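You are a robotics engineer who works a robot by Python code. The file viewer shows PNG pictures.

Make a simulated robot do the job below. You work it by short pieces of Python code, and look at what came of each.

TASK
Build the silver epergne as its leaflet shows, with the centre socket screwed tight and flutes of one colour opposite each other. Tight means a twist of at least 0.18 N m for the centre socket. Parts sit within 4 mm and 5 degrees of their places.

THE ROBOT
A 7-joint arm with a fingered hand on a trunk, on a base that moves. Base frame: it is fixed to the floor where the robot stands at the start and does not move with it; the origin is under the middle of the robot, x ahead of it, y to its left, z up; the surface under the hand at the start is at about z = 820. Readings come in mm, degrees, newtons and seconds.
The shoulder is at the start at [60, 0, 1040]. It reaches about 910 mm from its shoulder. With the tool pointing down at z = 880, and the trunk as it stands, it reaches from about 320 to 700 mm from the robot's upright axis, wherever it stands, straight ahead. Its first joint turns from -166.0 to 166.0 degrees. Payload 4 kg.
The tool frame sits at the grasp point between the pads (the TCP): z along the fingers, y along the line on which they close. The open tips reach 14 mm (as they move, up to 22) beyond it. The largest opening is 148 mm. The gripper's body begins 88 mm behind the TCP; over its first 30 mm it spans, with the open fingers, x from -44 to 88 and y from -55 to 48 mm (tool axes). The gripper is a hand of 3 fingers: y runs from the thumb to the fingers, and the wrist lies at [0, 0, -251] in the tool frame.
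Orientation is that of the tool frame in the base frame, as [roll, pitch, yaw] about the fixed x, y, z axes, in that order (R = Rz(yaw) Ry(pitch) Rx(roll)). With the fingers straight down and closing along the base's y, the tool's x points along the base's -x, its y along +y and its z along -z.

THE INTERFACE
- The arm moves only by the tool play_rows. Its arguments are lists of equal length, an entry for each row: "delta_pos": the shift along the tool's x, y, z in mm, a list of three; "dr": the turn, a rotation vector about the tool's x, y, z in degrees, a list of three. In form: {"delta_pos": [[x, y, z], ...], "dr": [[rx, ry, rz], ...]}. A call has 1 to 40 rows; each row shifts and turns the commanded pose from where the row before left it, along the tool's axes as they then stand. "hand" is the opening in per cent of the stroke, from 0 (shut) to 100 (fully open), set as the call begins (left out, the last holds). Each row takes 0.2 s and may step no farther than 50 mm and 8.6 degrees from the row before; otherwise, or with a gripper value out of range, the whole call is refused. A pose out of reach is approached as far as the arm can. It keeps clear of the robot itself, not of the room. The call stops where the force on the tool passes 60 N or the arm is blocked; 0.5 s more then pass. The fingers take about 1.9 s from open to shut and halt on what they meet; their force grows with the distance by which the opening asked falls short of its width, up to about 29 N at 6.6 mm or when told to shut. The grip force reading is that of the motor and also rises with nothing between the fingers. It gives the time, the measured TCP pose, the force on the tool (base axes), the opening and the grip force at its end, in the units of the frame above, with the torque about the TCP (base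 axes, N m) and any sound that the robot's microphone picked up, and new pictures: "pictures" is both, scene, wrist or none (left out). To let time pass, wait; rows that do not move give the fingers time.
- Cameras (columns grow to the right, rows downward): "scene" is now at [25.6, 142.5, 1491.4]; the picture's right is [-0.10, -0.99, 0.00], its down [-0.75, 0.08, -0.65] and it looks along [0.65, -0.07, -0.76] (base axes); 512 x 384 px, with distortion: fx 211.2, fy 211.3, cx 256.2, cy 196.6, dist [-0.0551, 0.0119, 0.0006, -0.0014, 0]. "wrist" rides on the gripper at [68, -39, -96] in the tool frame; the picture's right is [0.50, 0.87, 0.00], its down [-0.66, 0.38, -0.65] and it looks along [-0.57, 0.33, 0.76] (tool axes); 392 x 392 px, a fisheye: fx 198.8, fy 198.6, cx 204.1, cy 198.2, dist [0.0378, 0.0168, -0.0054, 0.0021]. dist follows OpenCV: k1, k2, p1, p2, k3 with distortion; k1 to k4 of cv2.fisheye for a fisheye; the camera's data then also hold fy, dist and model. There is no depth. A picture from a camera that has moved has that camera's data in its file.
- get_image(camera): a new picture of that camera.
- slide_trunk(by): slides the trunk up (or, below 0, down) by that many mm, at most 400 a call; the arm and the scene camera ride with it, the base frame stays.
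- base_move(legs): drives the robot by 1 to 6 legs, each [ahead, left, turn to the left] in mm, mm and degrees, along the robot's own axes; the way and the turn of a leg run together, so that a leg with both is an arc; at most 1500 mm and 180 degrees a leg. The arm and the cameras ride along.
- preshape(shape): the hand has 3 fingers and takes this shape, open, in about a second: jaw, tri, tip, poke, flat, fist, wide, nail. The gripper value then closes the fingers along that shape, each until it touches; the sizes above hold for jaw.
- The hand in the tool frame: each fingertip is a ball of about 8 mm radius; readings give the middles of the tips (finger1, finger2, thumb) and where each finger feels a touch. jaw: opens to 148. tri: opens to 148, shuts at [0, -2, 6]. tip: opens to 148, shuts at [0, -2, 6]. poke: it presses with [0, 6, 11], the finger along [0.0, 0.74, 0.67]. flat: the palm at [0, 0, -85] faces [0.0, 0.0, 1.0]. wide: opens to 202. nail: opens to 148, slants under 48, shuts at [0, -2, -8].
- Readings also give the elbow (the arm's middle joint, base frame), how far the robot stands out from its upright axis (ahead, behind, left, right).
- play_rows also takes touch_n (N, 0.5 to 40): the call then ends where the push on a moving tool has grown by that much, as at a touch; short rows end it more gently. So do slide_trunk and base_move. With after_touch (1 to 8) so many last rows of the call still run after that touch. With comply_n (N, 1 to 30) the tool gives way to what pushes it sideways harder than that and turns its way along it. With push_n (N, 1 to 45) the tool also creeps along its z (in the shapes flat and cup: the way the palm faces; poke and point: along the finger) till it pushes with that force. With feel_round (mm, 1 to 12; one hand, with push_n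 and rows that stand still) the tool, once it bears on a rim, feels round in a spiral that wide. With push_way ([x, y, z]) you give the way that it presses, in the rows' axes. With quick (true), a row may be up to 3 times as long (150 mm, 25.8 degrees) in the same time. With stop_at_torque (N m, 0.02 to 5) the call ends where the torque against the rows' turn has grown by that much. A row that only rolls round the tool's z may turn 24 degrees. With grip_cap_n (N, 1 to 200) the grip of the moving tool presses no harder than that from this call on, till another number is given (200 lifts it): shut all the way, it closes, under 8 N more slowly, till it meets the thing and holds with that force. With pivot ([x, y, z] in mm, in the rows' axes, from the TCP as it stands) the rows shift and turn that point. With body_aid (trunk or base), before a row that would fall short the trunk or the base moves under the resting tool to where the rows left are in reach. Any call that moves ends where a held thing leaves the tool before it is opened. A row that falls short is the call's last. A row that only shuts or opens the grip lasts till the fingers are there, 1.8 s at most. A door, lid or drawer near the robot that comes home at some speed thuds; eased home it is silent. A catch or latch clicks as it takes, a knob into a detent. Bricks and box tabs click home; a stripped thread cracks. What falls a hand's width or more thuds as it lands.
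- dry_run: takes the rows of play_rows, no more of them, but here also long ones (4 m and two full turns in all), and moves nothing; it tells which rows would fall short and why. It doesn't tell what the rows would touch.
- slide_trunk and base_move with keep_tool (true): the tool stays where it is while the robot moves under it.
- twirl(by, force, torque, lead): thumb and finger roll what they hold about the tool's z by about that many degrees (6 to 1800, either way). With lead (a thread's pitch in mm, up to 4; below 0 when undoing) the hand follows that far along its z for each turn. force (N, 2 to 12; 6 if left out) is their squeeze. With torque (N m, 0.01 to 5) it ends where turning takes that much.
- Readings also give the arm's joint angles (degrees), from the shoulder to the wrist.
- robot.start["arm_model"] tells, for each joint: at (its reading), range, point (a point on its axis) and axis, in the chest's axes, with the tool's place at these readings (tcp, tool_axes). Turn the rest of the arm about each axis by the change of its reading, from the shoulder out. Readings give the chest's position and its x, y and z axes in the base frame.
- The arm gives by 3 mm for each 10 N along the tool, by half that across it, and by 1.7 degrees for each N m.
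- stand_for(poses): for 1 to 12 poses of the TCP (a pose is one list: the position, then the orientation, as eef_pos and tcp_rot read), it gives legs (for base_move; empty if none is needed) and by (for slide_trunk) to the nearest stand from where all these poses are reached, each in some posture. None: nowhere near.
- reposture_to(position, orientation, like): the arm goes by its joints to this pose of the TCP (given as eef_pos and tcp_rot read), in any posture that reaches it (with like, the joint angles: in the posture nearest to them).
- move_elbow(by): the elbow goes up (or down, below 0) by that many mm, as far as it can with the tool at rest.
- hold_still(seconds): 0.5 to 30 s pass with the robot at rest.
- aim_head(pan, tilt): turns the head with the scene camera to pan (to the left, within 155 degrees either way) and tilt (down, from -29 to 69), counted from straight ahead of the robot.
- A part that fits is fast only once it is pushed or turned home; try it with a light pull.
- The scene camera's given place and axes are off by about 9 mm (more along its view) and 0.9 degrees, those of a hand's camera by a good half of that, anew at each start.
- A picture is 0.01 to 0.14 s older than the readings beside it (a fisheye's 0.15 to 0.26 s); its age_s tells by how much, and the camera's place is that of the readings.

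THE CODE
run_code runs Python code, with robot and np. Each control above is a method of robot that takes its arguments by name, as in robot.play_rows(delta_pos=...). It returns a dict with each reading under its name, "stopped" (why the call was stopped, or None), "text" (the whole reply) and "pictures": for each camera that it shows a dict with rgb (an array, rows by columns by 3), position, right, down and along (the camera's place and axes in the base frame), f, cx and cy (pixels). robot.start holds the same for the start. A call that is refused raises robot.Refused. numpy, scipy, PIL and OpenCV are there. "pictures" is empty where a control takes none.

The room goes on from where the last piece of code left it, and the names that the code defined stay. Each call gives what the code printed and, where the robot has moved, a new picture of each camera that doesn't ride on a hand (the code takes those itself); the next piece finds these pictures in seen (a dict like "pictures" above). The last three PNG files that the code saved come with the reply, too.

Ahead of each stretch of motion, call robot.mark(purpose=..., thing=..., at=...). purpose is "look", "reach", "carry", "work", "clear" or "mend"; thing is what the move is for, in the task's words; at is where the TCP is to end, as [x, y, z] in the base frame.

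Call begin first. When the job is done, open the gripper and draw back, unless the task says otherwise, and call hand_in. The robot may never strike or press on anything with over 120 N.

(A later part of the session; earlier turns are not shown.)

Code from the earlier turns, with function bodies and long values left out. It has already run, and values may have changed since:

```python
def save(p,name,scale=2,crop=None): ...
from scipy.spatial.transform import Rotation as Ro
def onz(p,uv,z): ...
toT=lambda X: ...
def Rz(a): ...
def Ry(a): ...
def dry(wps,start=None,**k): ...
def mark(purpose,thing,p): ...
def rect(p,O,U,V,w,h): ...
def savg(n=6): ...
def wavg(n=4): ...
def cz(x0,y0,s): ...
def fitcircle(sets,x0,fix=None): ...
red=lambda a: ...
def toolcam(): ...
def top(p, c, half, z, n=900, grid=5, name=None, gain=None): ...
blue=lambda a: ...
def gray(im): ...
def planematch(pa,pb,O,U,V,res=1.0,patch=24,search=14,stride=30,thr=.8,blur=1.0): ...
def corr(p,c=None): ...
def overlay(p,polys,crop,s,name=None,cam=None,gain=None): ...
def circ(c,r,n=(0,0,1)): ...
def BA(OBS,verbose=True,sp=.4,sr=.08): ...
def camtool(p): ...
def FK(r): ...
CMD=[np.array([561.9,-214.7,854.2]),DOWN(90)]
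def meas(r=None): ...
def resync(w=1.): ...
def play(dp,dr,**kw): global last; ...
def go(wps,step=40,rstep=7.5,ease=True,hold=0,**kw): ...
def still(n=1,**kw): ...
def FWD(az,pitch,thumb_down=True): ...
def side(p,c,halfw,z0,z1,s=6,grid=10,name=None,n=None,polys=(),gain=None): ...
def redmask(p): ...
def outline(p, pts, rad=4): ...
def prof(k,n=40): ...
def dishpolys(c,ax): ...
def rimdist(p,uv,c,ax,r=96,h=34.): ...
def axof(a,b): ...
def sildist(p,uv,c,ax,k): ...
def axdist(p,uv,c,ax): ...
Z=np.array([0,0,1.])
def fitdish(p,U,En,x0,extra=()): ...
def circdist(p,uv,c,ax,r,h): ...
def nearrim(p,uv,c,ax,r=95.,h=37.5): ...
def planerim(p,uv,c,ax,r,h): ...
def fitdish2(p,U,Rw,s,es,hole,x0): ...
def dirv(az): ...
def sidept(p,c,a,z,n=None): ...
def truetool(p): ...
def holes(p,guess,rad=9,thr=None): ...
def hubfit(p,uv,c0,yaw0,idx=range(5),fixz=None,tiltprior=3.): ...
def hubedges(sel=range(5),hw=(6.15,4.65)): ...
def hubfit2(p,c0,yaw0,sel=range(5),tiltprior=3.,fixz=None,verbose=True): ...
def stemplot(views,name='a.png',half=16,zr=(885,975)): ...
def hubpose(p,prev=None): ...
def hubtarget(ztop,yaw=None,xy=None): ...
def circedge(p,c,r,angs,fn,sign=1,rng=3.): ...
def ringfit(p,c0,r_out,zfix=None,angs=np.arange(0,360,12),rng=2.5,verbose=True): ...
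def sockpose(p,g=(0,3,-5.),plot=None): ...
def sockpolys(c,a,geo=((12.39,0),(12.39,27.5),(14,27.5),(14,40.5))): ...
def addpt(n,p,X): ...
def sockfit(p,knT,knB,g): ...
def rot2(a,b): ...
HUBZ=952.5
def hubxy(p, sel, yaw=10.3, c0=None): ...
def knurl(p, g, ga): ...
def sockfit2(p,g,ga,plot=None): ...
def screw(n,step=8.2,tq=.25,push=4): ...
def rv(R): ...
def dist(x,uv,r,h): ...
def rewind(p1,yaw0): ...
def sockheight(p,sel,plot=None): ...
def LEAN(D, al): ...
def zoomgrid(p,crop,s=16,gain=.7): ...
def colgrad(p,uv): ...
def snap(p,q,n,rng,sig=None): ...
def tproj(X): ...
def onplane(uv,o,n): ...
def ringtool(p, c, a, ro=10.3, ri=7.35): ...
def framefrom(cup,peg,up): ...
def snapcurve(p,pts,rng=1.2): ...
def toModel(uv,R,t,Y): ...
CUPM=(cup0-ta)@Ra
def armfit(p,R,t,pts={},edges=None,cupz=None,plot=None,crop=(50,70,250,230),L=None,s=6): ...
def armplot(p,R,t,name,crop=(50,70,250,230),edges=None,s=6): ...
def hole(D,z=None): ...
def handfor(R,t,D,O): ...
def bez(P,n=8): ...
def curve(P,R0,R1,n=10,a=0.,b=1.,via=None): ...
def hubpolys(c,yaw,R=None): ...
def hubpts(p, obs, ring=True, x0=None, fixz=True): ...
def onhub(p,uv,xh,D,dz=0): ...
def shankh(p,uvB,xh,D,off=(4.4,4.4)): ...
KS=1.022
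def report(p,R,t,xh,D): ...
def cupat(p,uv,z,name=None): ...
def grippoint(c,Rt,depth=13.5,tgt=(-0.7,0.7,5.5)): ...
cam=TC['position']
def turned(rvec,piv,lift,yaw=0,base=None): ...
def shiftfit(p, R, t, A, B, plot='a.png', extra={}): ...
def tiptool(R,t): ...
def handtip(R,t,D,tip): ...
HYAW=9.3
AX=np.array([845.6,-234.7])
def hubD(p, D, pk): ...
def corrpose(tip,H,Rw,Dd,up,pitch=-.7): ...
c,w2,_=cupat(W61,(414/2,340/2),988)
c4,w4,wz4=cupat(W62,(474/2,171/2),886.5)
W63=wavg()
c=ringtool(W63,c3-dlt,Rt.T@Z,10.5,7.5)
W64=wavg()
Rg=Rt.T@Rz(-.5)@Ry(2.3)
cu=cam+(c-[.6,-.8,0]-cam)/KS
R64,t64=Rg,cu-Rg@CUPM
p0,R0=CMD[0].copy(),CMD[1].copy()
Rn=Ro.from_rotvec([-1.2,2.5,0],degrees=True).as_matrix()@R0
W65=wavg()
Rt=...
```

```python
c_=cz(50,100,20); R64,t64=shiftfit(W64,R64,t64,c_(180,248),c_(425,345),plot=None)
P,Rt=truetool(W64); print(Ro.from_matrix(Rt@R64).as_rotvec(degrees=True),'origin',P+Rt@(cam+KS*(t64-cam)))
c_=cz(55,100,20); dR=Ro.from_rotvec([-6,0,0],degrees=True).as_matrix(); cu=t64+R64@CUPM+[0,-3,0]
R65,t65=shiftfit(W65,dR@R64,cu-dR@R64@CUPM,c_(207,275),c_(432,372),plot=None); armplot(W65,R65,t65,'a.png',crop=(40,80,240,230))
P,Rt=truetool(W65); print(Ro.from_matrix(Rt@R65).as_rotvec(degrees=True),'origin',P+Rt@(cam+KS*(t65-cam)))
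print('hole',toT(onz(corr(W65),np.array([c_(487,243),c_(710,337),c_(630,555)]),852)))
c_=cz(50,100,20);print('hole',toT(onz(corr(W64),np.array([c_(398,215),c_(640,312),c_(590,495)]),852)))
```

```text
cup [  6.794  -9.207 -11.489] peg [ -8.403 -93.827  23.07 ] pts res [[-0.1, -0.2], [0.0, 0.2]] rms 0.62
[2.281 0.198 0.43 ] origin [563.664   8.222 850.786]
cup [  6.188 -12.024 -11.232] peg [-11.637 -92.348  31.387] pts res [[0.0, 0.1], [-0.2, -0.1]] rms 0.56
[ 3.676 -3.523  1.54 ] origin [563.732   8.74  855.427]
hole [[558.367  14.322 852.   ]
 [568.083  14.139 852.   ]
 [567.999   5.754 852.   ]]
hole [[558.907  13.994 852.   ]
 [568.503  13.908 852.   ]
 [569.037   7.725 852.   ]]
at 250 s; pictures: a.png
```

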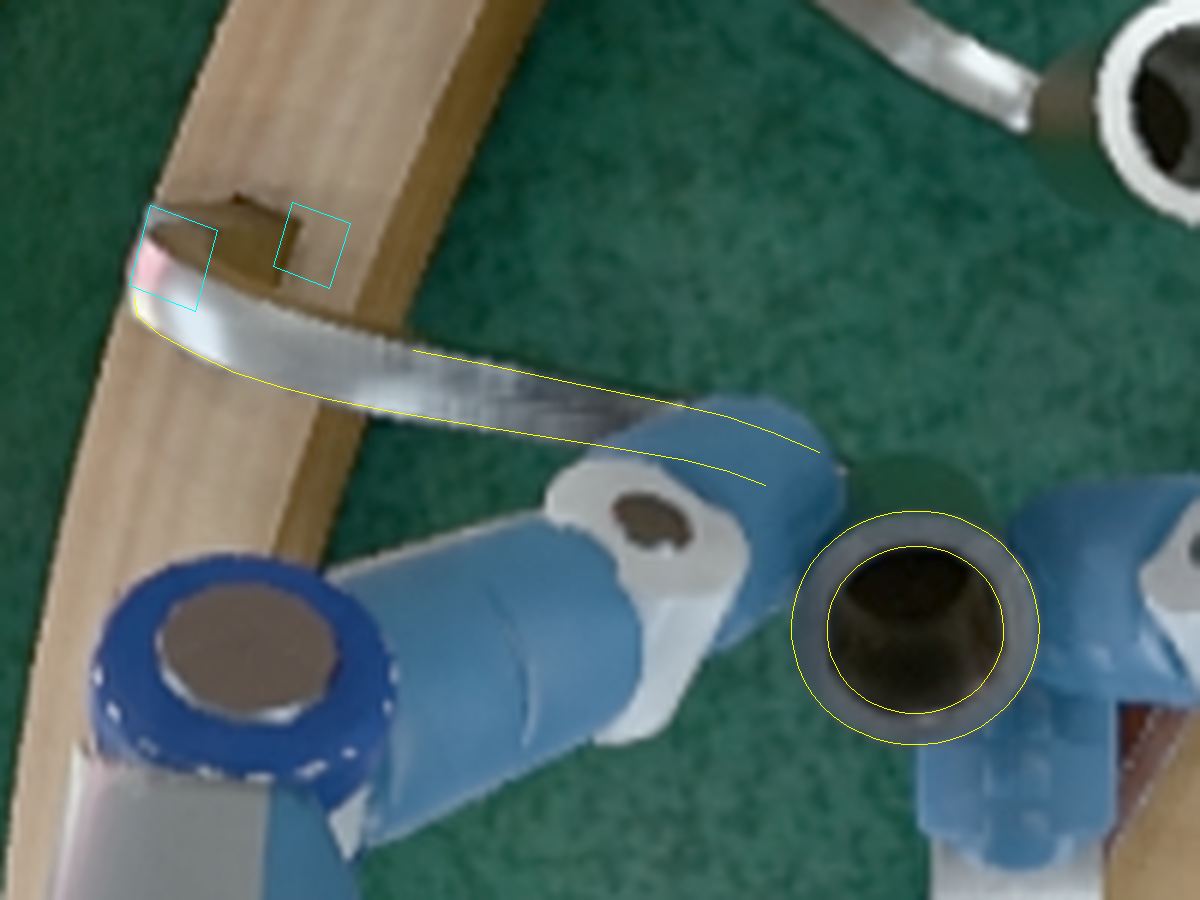

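```python
P,Rt=truetool(W65); piv=CMD[0]+(np.array([563.3,9.3,846])-P)
wp=[turned([-1.8,2.8,0],piv,3,-.8),turned([-3,4.8,0],piv,10,-1.5)]
wp.append((wp[-1][0]+[0,0,22],wp[-1][1]))
for p_,R_ in wp: print(p_-CMD[0],R_[:,2])
d=dry(wp,start=CMD)
if 'every row' in d['text']:
    go(wp,step=3.5,rstep=1.5,ease=False,touch_n=3.5,pictures='none')
    W66=wavg(); armplot(W66,R65,t65,'a.png',crop=(40,80,240,230)); overlay(W66,[],(55,100,115,145),16,'b.png',gain=.6)
```

```text
[ 1.956  1.258 -1.653] [-0.074  0.343 -0.936]
[3.213 2.008 1.944] [-0.103  0.325 -0.94 ]
[ 3.213  2.008 23.944] [-0.103  0.325 -0.94 ]
2 rows: every row is in reach
fingertips at the last pose, as now bent (base frame): [[627.0, 223.0, 911.0], [630.0, 212.0, 906.0], [599.0, 209.0, 911.0]]
t 252.3 stopped: None | pT [663.039  10.315 912.8  ] z [-0.1, 0.315, -0.944] yaw -3.0 | F_T [-0.188 -0.254 -0.2  ] M [-0.01, -0.03, 0.0] gap 20.7 grip 11.8
    {'shape': 'jaw', 'fingertips': [[7.0, 3.4, 4.2], [-5.3, 2.5, 4.1], [0.0, -26.2, 6.3]], 'touch': [[4.6, -1.6, 4.4], [-4.5, -1.7, 7.9], [-0.2, -21.2, 5.8]], 'joint angles': [0.6, 71.0, -16.8, 38.2, 27.8, 55.7, 77.8], "joints allow a turn about the tool's z of": [100.0, -270.0]}
    cmd [661.299  10.202 913.54 ] meas-cmd [ 1.223 -0.024 -0.769] [-0.59, -0.18, -0.12]
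at 252 s; pictures: scene, a.png, b.png
```

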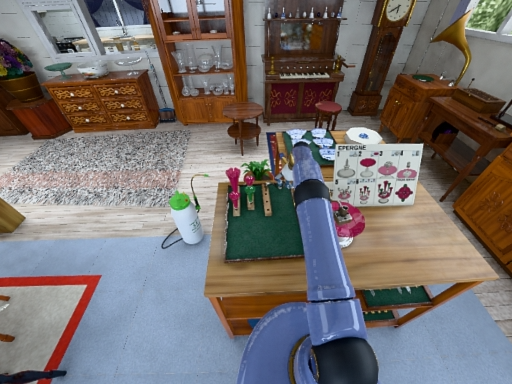

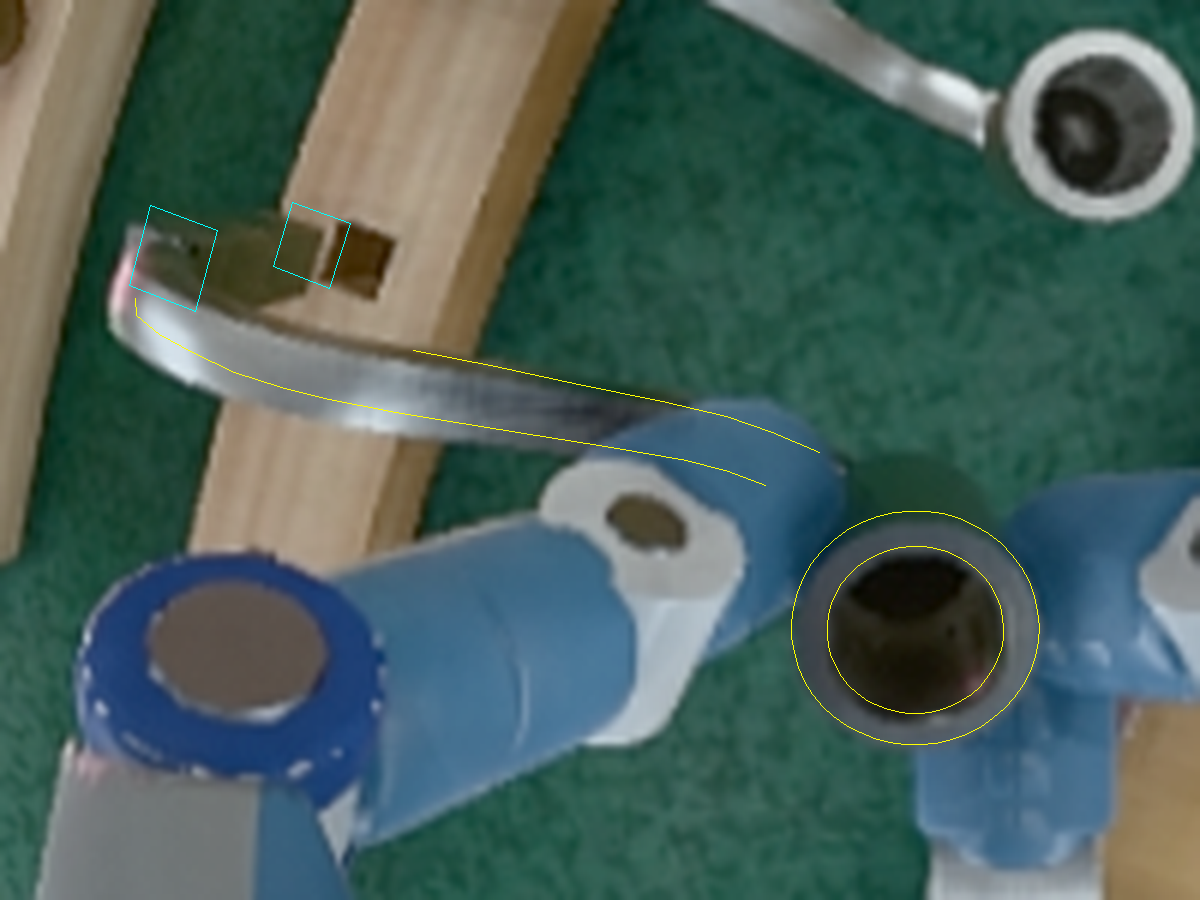

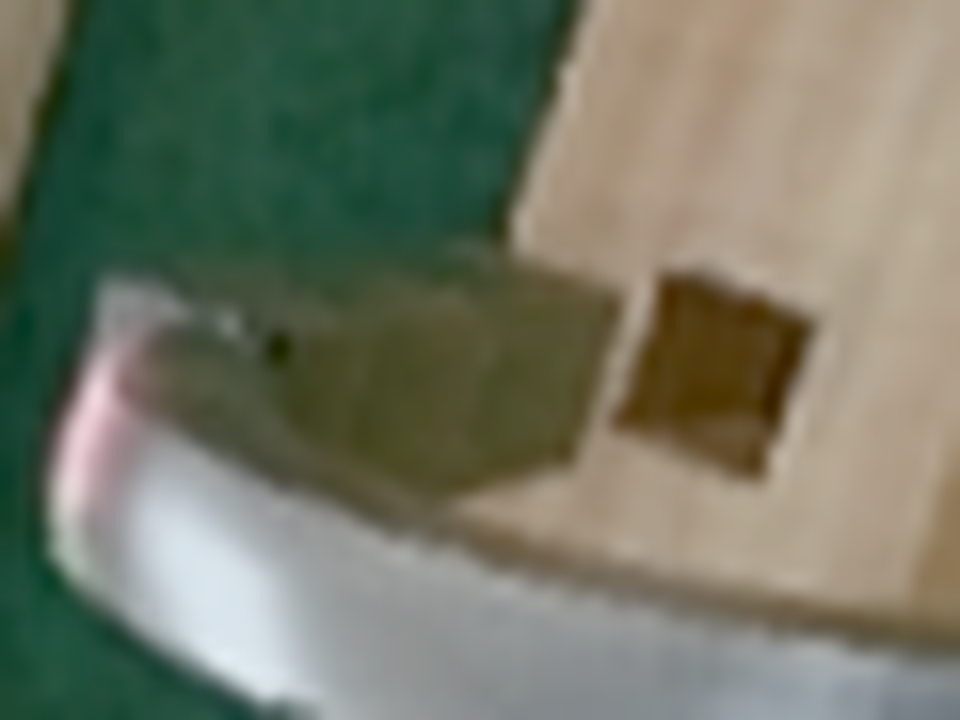

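```python
c=cz(55,100,16)
R66,t66=shiftfit(W66,R65,t65,c(104,276),c(287,338),extra={'a':c(475,240),'b':c(622,293),'d':c(577,462)},plot=None); armplot(W66,R66,t66,'a.png',crop=(40,80,240,230))
P,Rt=truetool(W66); print(R66, Ro.from_matrix(Rt@R66).as_rotvec(degrees=True))
AX=np.array([845.0,-234.7]); D=279.3
pE,RE=handtip(R66,t66,D,hole(D,HUBZ+9)+np.r_[dirv(D),0]*2.5); print(pE,RE)
out=np.r_[dirv(D),0]
wp=curve([CMD[0],CMD[0]+[-5,-60,170],pE+[-190,0,110],pE+out*42+[-50,0,70],pE+out*20+[0,0,8]],CMD[1],RE,16,0.05,.95)+[(pE,RE)]
for p,R in wp:
    tip=p+R@tiptool(R66,t66); print(np.round(p),np.round(tip),round(np.linalg.norm(tip[:2]-AX)),round(np.linalg.norm(tip[:2]-w2[:2])))
d=dry(wp+[(pE-[0,0,33],RE)],start=CMD)
```

```text
cup [  5.504 -11.434 -11.081] peg [-12.426 -93.412  28.213] pts res [[-0.2, -0.5], [-0.1, 0.1], [-0.1, -0.3], [0.5, -0.0], [0.2, 0.3]] rms 0.73
[[ 0.083  0.954  0.288]
 [ 0.996 -0.069 -0.058]
 [-0.036  0.292 -0.956]] [1.49  3.523 0.786]
[ 862.478 -354.488 1006.858] [[ 0.955  0.093  0.282]
 [ 0.073 -0.994  0.083]
 [ 0.288 -0.058 -0.956]]
[661. -10. 953.] [561.  -6. 914.] 364 303
[662. -39. 986.] [563. -25. 947.] 351 287
[ 664.  -74. 1014.] [568. -51. 974.] 332 264
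[ 670. -113. 1036.] [576. -80. 996.] 310 236
[ 678. -153. 1054.] [ 588. -112. 1013.] 285 206
[ 688. -193. 1066.] [ 603. -144. 1026.] 259 173
[ 701. -232. 1075.] [ 621. -174. 1034.] 232 140
[ 717. -267. 1079.] [ 643. -202. 1038.] 205 107
[ 734. -299. 1080.] [ 667. -227. 1038.] 178 75
[ 753. -325. 1078.] [ 694. -248. 1036.] 152 44
[ 774. -347. 1073.] [ 722. -264. 1030.] 126 18
[ 795. -363. 1065.] [ 752. -275. 1022.] 102 26
[ 815. -373. 1055.] [ 781. -282. 1011.] 79 53
[ 835. -378. 1043.] [ 810. -284.  999.] 61 79
[ 852. -378. 1030.] [ 837. -283.  985.] 49 104
[ 866. -374. 1015.] [ 852. -279.  970.] 44 118
[ 862. -354. 1007.] [ 849. -259.  962.] 24 112
18 rows: every row is in reach
fingertips at the last pose, as now bent (base frame): [[938.0, -69.0, 973.0], [928.0, -73.0, 970.0], [921.0, -44.0, 971.0]]
at 252 s; pictures: scene, a.png
```

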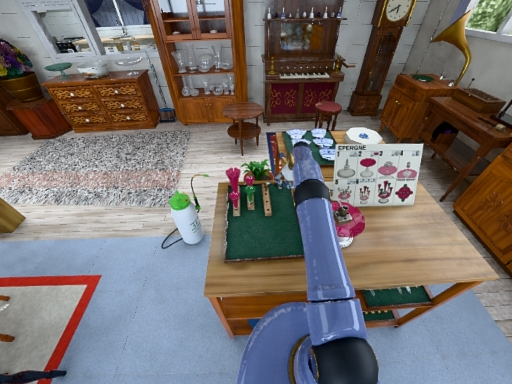

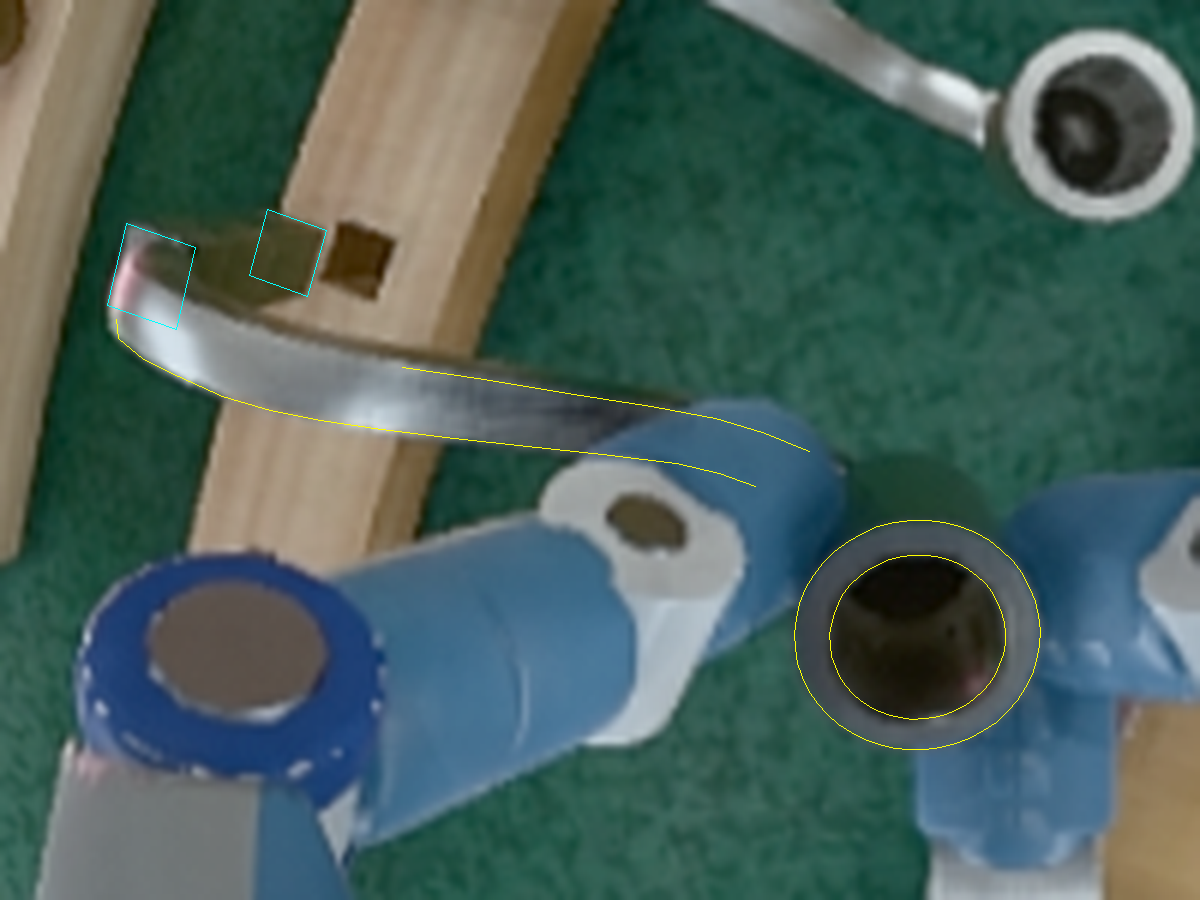

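```python
go(wp,step=24,rstep=6,hold=2,pictures='none')
W67=wavg(); armplot(W67,R66,t66,'a.png',crop=(40,60,240,230)); overlay(W67,hubpolys(AX,HYAW),(30,45,140,155),10,'c.png',gain=.7); overlay(W67,[],(55,95,115,145),16,'b.png',gain=.6)
```

```text
t 258.1 stopped: None | pT [ 864.111 -353.318 1008.7  ] z [0.282, 0.076, -0.956] yaw -84.6 | F_T [-0.067  0.442 -2.1  ] M [-0.05, -0.03, -0.01] gap 20.9 grip 12.2
    {'mean force': [-0.01, -0.3, -1.11], 'shape': 'jaw', 'fingertips': [[6.8, 2.7, 4.1], [-5.3, 2.5, 4.1], [-0.2, -26.3, 6.4]], 'touch': [[3.2, -3.3, 3.7], [-4.0, -2.3, 6.7], [-1.3, -22.4, 5.3]], 'joint angles': [-16.4, 23.2, -51.0, 119.2, 10.9, 33.7, 136.5], "joints allow a turn about the tool's z of": [80.0, -360.0]}
    cmd [ 862.478 -354.488 1006.858] meas-cmd [1.482 0.987 1.72 ] [-0.35, 0.05, 0.0]
at 258 s; pictures: scene, a.png, c.png, b.png
```

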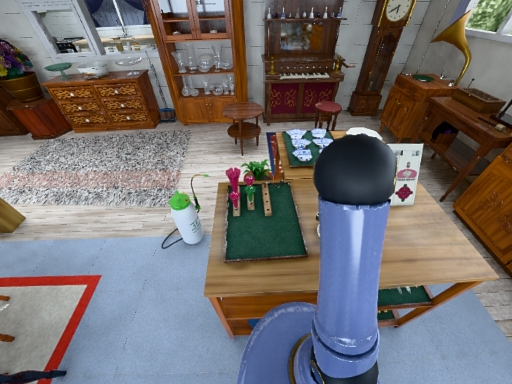

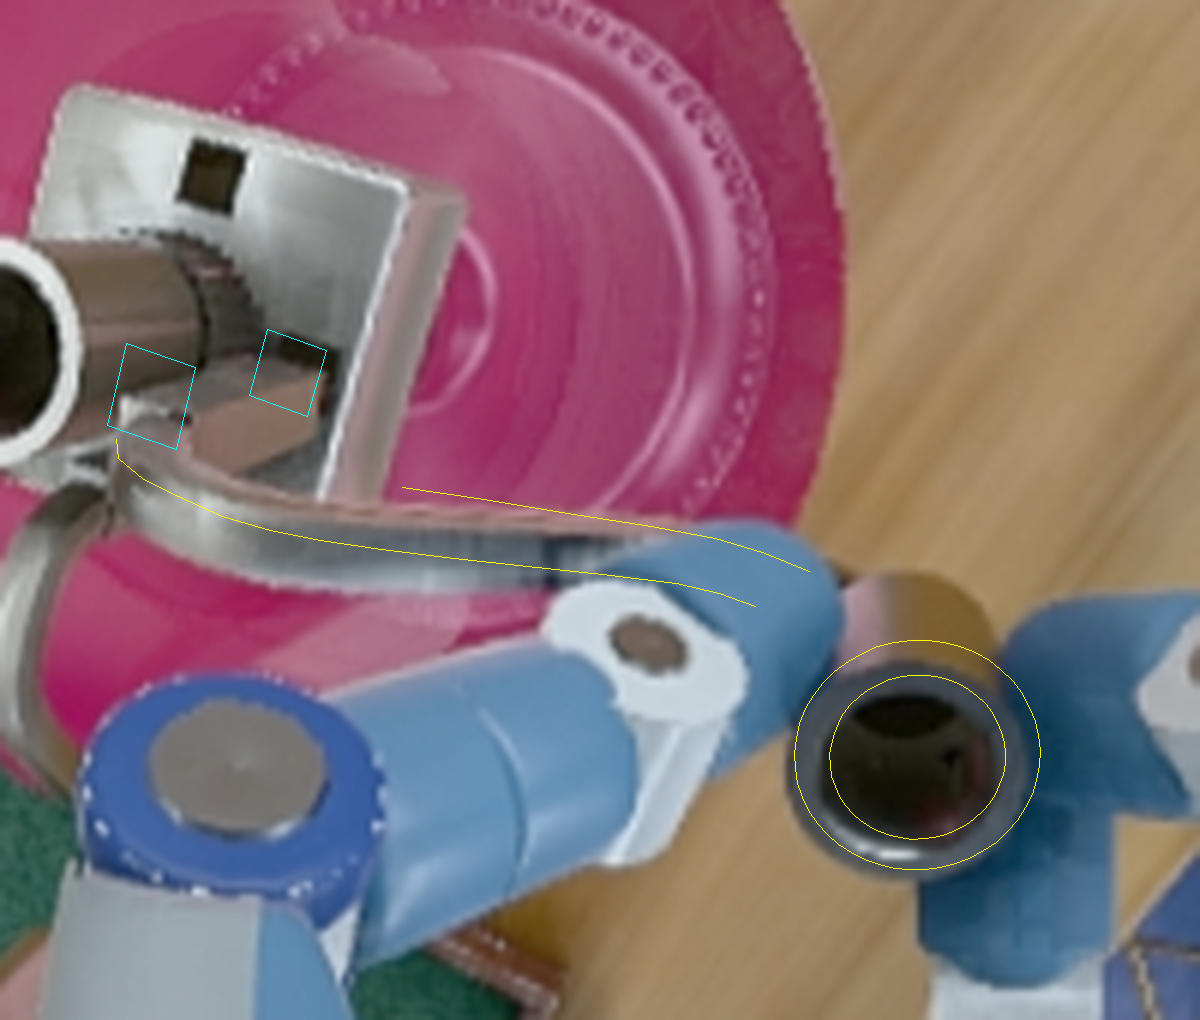

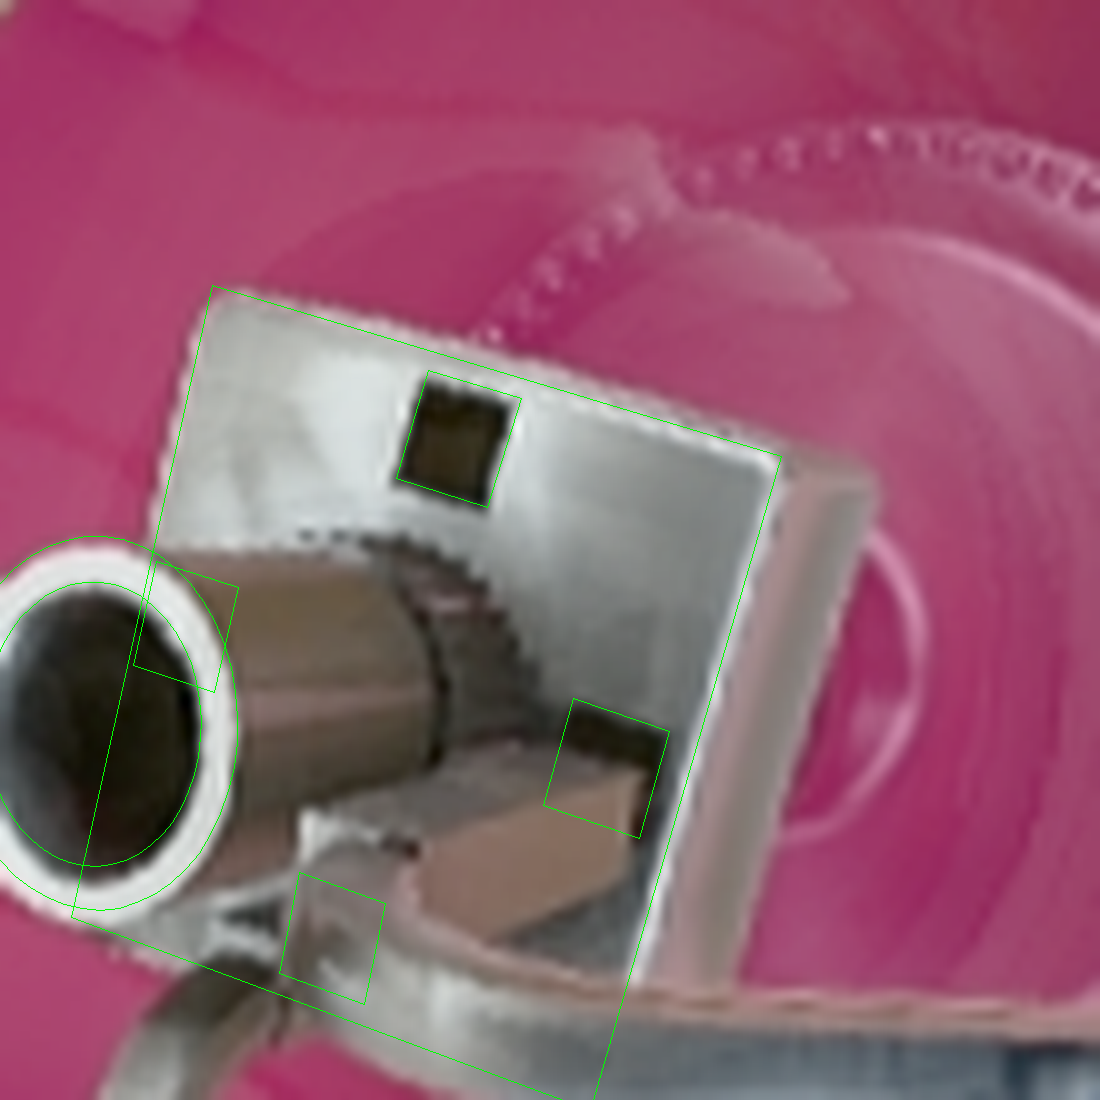

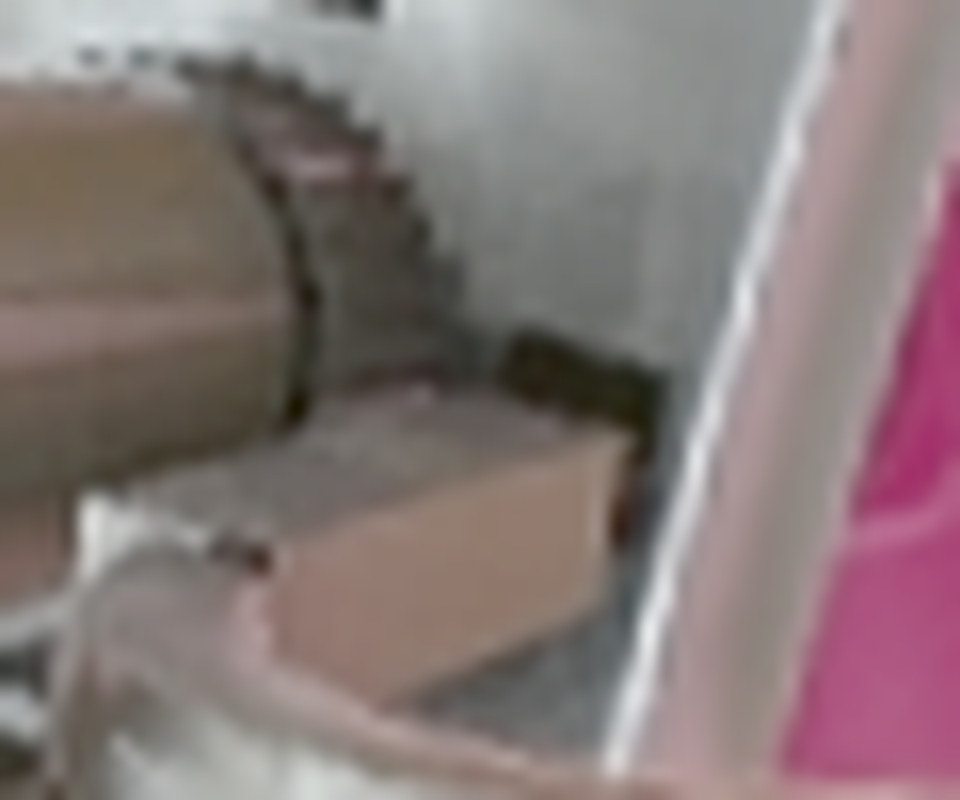

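```python
c=cz(55,95,16); c1=cz(30,45,10)
dR=Ro.from_rotvec([0,-5,0],degrees=True).as_matrix(); cu=t66+R66@CUPM+[-1.5,0,0]
R67,t67=shiftfit(W67,dR@R66,cu-dR@R66@CUPM,c(85,493),c(275,552),extra={'a':c(480,390),'b':c(632,437),'d':c(600,600)},plot=None); armplot(W67,R67,t67,'a.png',crop=(40,80,240,230))
print(R67,Ro.from_matrix(R67@R66.T).as_rotvec(degrees=True))
xh,xr=hubD(W67,D,{(0,-1,1):c(520,328),(0,1,1):c(668,377),(0,1,-1):c(622,548),(1,-1,1):c1(425,378),(1,1,1):c1(516,404),(1,1,-1):c1(487,511),(1,-1,-1):c1(394,482)})
tip,H,Rw,Dd=report(W67,R67,t67,xh,D)
```

```text
cup [  3.908 -11.649 -11.552] peg [-17.189 -92.487  28.524] pts res [[0.1, 0.1], [-0.4, 0.0], [-0.3, -0.1], [0.0, -0.2], [0.1, 0.4]] rms 0.59
[[ 0.154  0.965  0.213]
 [ 0.987 -0.142 -0.069]
 [-0.037  0.221 -0.975]] [ 0.455  4.193 -4.271]
hub [ 844.5  -234.77  952.43    9.64] [-0.3 -0.2  0.1 -0.  -0.   0.   0.1 -0.2  0.3 -0.1 -0.2  0.2 -0.   0.3]
ring [844.64, -235.63, 993.86, 12.5] 0.06
tip - hole (out, side, up) [ 3.059 -1.814  8.47 ]  turn (roll,pitch,yaw) [ 4.208 -1.368  3.568]
at 258 s; pictures: a.png
```

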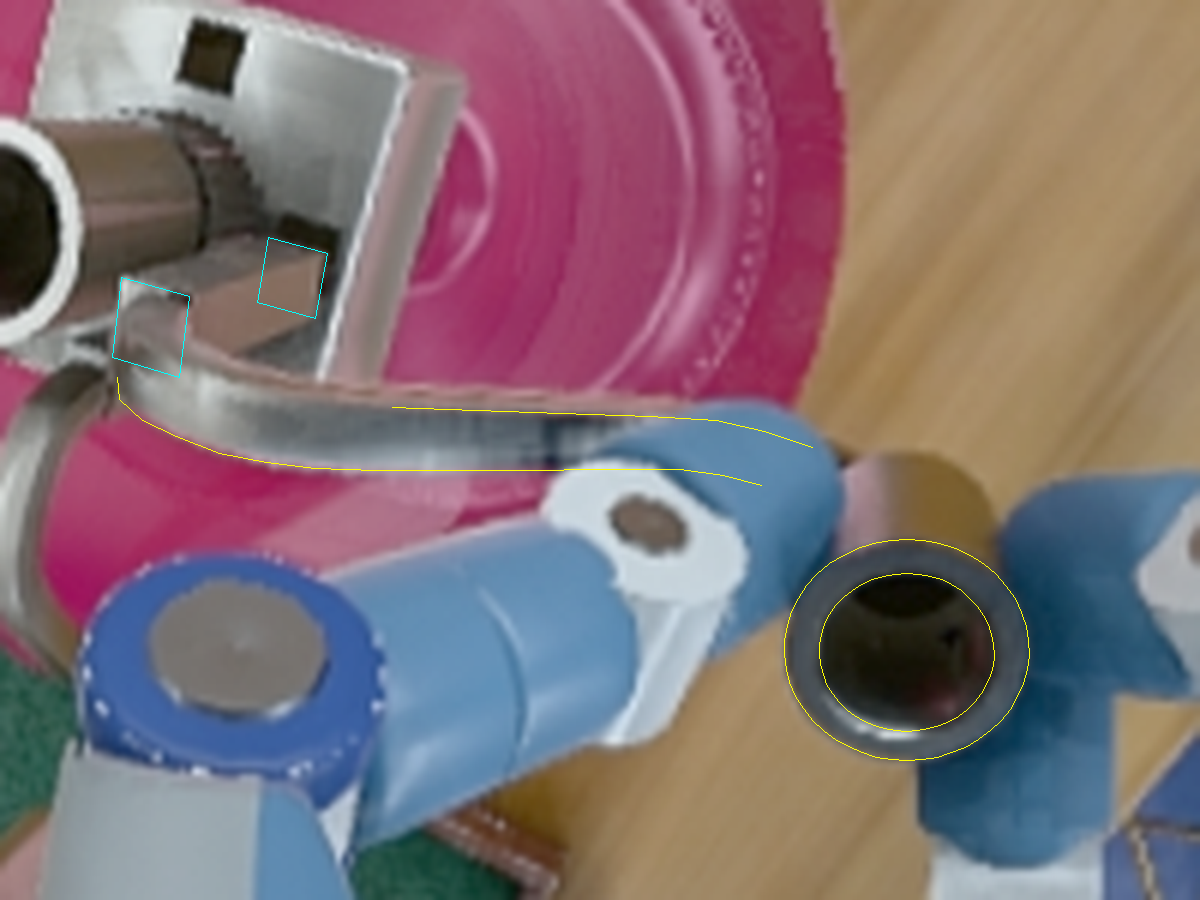

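```python
p1,R1=corrpose(tip,H,Rw,Dd,1.5); print(p1-CMD[0])
go([(p1,R1)],step=3,rstep=1.8,hold=1,pictures='none')
W68=wavg(); armplot(W68,R67,t67,'a.png',crop=(40,80,240,230)); overlay(W68,[],(20,55,130,165),10,'c.png',gain=.7); overlay(W68,[],(55,105,115,155),16,'b.png',gain=.6)
```

```text
[-1.33   2.456 -7.957]
t 259.3 stopped: None | pT [ 861.853 -351.532  999.6  ] z [0.217, 0.059, -0.974] yaw -88.5 | F_T [-0.797  0.785 -0.7  ] M [-0.06, -0.03, 0.02] gap 20.9 grip 11.8
    {'shape': 'jaw', 'fingertips': [[6.8, 2.7, 4.1], [-5.3, 2.5, 4.1], [-0.2, -26.3, 6.4]], 'touch': [[3.7, -3.8, 4.0], [-4.4, -1.7, 6.2], [-1.0, -22.0, 5.0]], 'joint angles': [-11.9, 24.9, -48.1, 116.8, 15.6, 37.1, 135.4], "joints allow a turn about the tool's z of": [80.0, -360.0]}
    cmd [ 861.148 -352.032  998.901] meas-cmd [0.949 0.547 1.077] [-0.42, -0.13, -0.04]
at 259 s; pictures: scene, a.png, c.png, b.png
```

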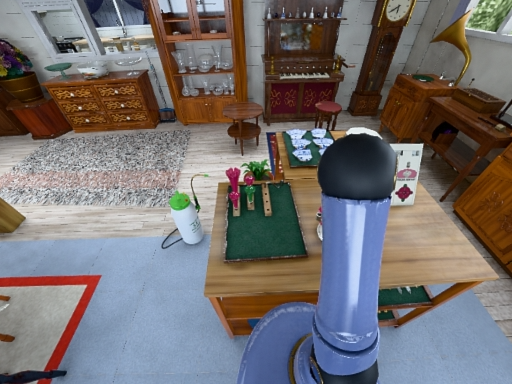

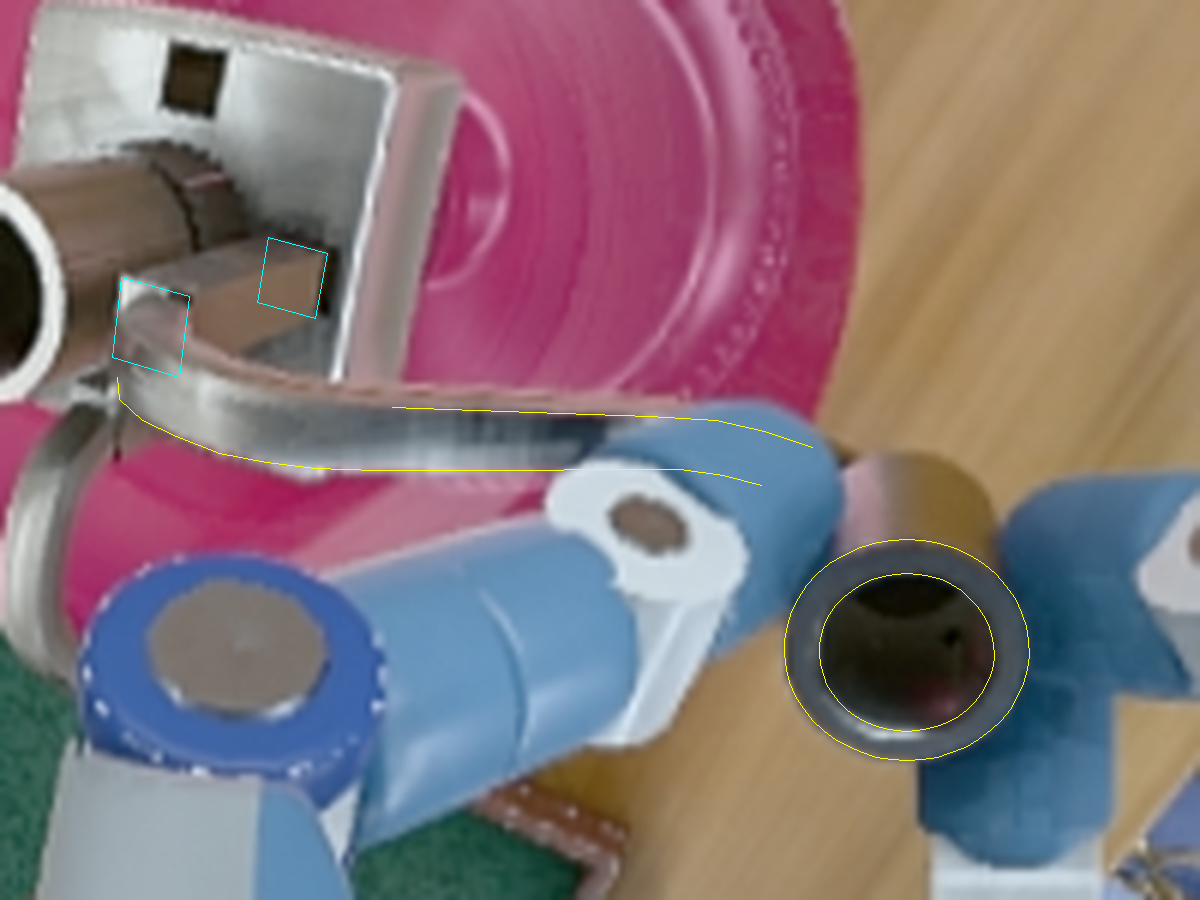

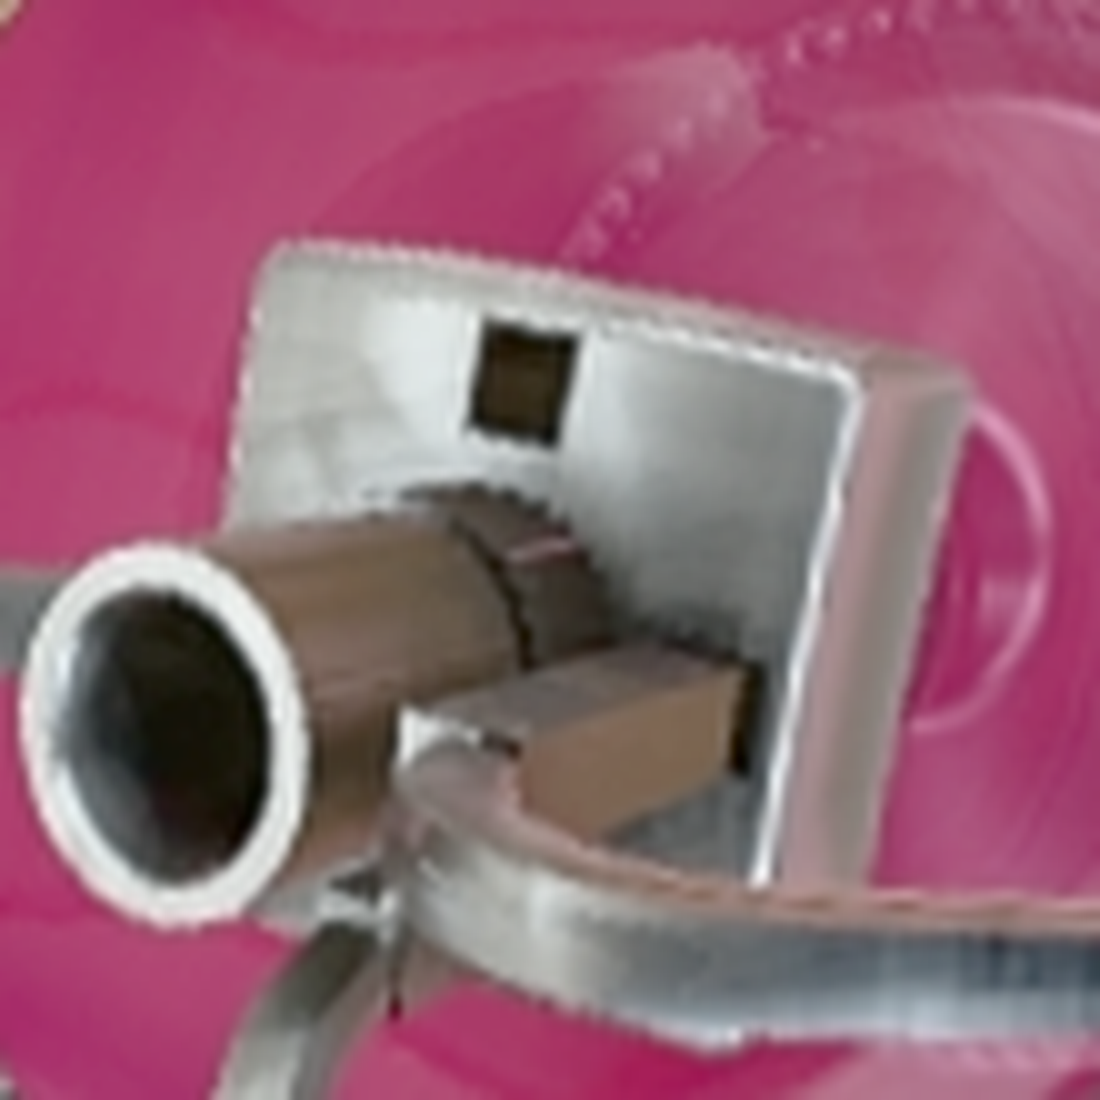

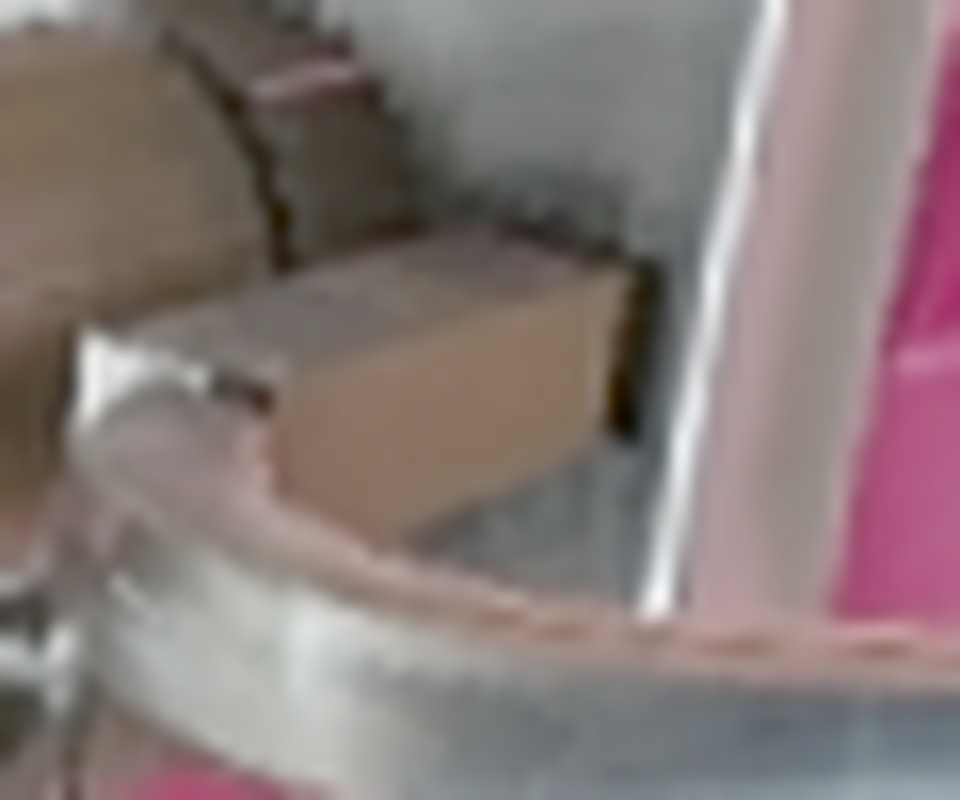

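```python
c=cz(55,105,16); c1=cz(20,55,10)
R68,t68=shiftfit(W68,R67,t67,c(85,332),c(277,393),extra={'a':c(478,230),'b':c(630,276),'d':c(598,436)},plot=None)
xh,xr=hubD(W68,D,{(0,1,1):c(663,262),(0,1,-1):c(634,443),(1,-1,1):c1(485,316),(1,1,1):c1(582,334),(1,1,-1):c1(559,449),(1,-1,-1):c1(464,428)})
tip,H,Rw,Dd=report(W68,R68,t68,xh,D)
xh2=np.array([xr[0],xr[1],xr[2]-40,xh[3]]); report(W68,R68,t68,xh2,D)
print(onhub(W68,[c(630,276),c(598,436)],xh,D,dz=0))
```

```text
cup [  3.798 -11.6   -11.492] peg [-17.17  -92.529  28.469] pts res [[0.0, 0.2], [-0.6, -0.0], [-0.3, -0.2], [0.1, -0.2], [0.1, 0.6]] rms 0.77
hub [ 844.77 -235.75  950.85    9.78] [ 0.2  0.2 -0.   0.  -0.  -0.3 -0.  -0.  -0.   0.1 -0.1 -0. ]
ring [844.72, -235.88, 991.19, 12.5] 0.05
tip - hole (out, side, up) [-0.299 -0.049  2.871]  turn (roll,pitch,yaw) [ 0.392 -0.821 -0.208]
tip - hole (out, side, up) [-0.416  0.025  2.533]  turn (roll,pitch,yaw) [ 0.392 -0.821 -0.208]
[[ 2.792  3.613  0.   ]
 [ 2.618 -4.76   0.   ]]
at 259 s; pictures: none, as the robot has not moved
```

```python
e=Rz(Dd)@np.array([.35,0,0]); p0=CMD[0].copy()
dp=[list(CMD[1].T@(e+[0,0,-1]))]+[list(CMD[1].T@[0,0,-z]) for z in [1,1,1.5,2,2.5,2.5,2.5,2.5,2.5,2,1.5,1.5,1.2,1]]; dr=[[0,0,0]]*len(dp)
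play(dp,dr,touch_n=2.5,pictures='none'); print(CMD[0]-p0)
W69=wavg(); armplot(W69,R68,t68,'a.png',crop=(20,70,240,230)); overlay(W69,[],(45,105,105,155),16,'b.png',gain=.6)
```

```text
t 263.0 stopped: stopped in row 15: the force on the tool changed by as much as was asked; the commanded pose now lies on the row's line, as far along as the tool got | pT [ 862.459 -352.255  974.2  ] z [0.217, 0.061, -0.974] yaw -88.5 | F_T [0.029 0.411 0.3  ] M [0.04, -0.01, 0.0] gap 21.3 grip 11.8
    {'shape': 'jaw', 'fingertips': [[6.9, 2.9, 4.3], [-4.8, 3.9, 3.4], [0.1, -26.6, 4.6]], 'touch': [[4.1, -1.9, 2.1], [-4.5, -2.1, 6.5], [-1.4, -21.5, 5.1]], 'joint angles': [-9.2, 27.4, -45.2, 118.3, 18.7, 33.2, 133.0], "joints allow a turn about the tool's z of": [80.0, -360.0], 'stopped in row 15': "the force on the tool changed by as much as was asked; the commanded pose now lies on the row's line, as far along as the tool got"}
    cmd [ 861.207 -352.377  972.701] meas-cmd [ 1.322 -0.071  2.066] [-0.33, -0.1, 0.02]
    resynced
[  1.381  -0.416 -24.134]
at 263 s; pictures: scene, a.png, b.png
```

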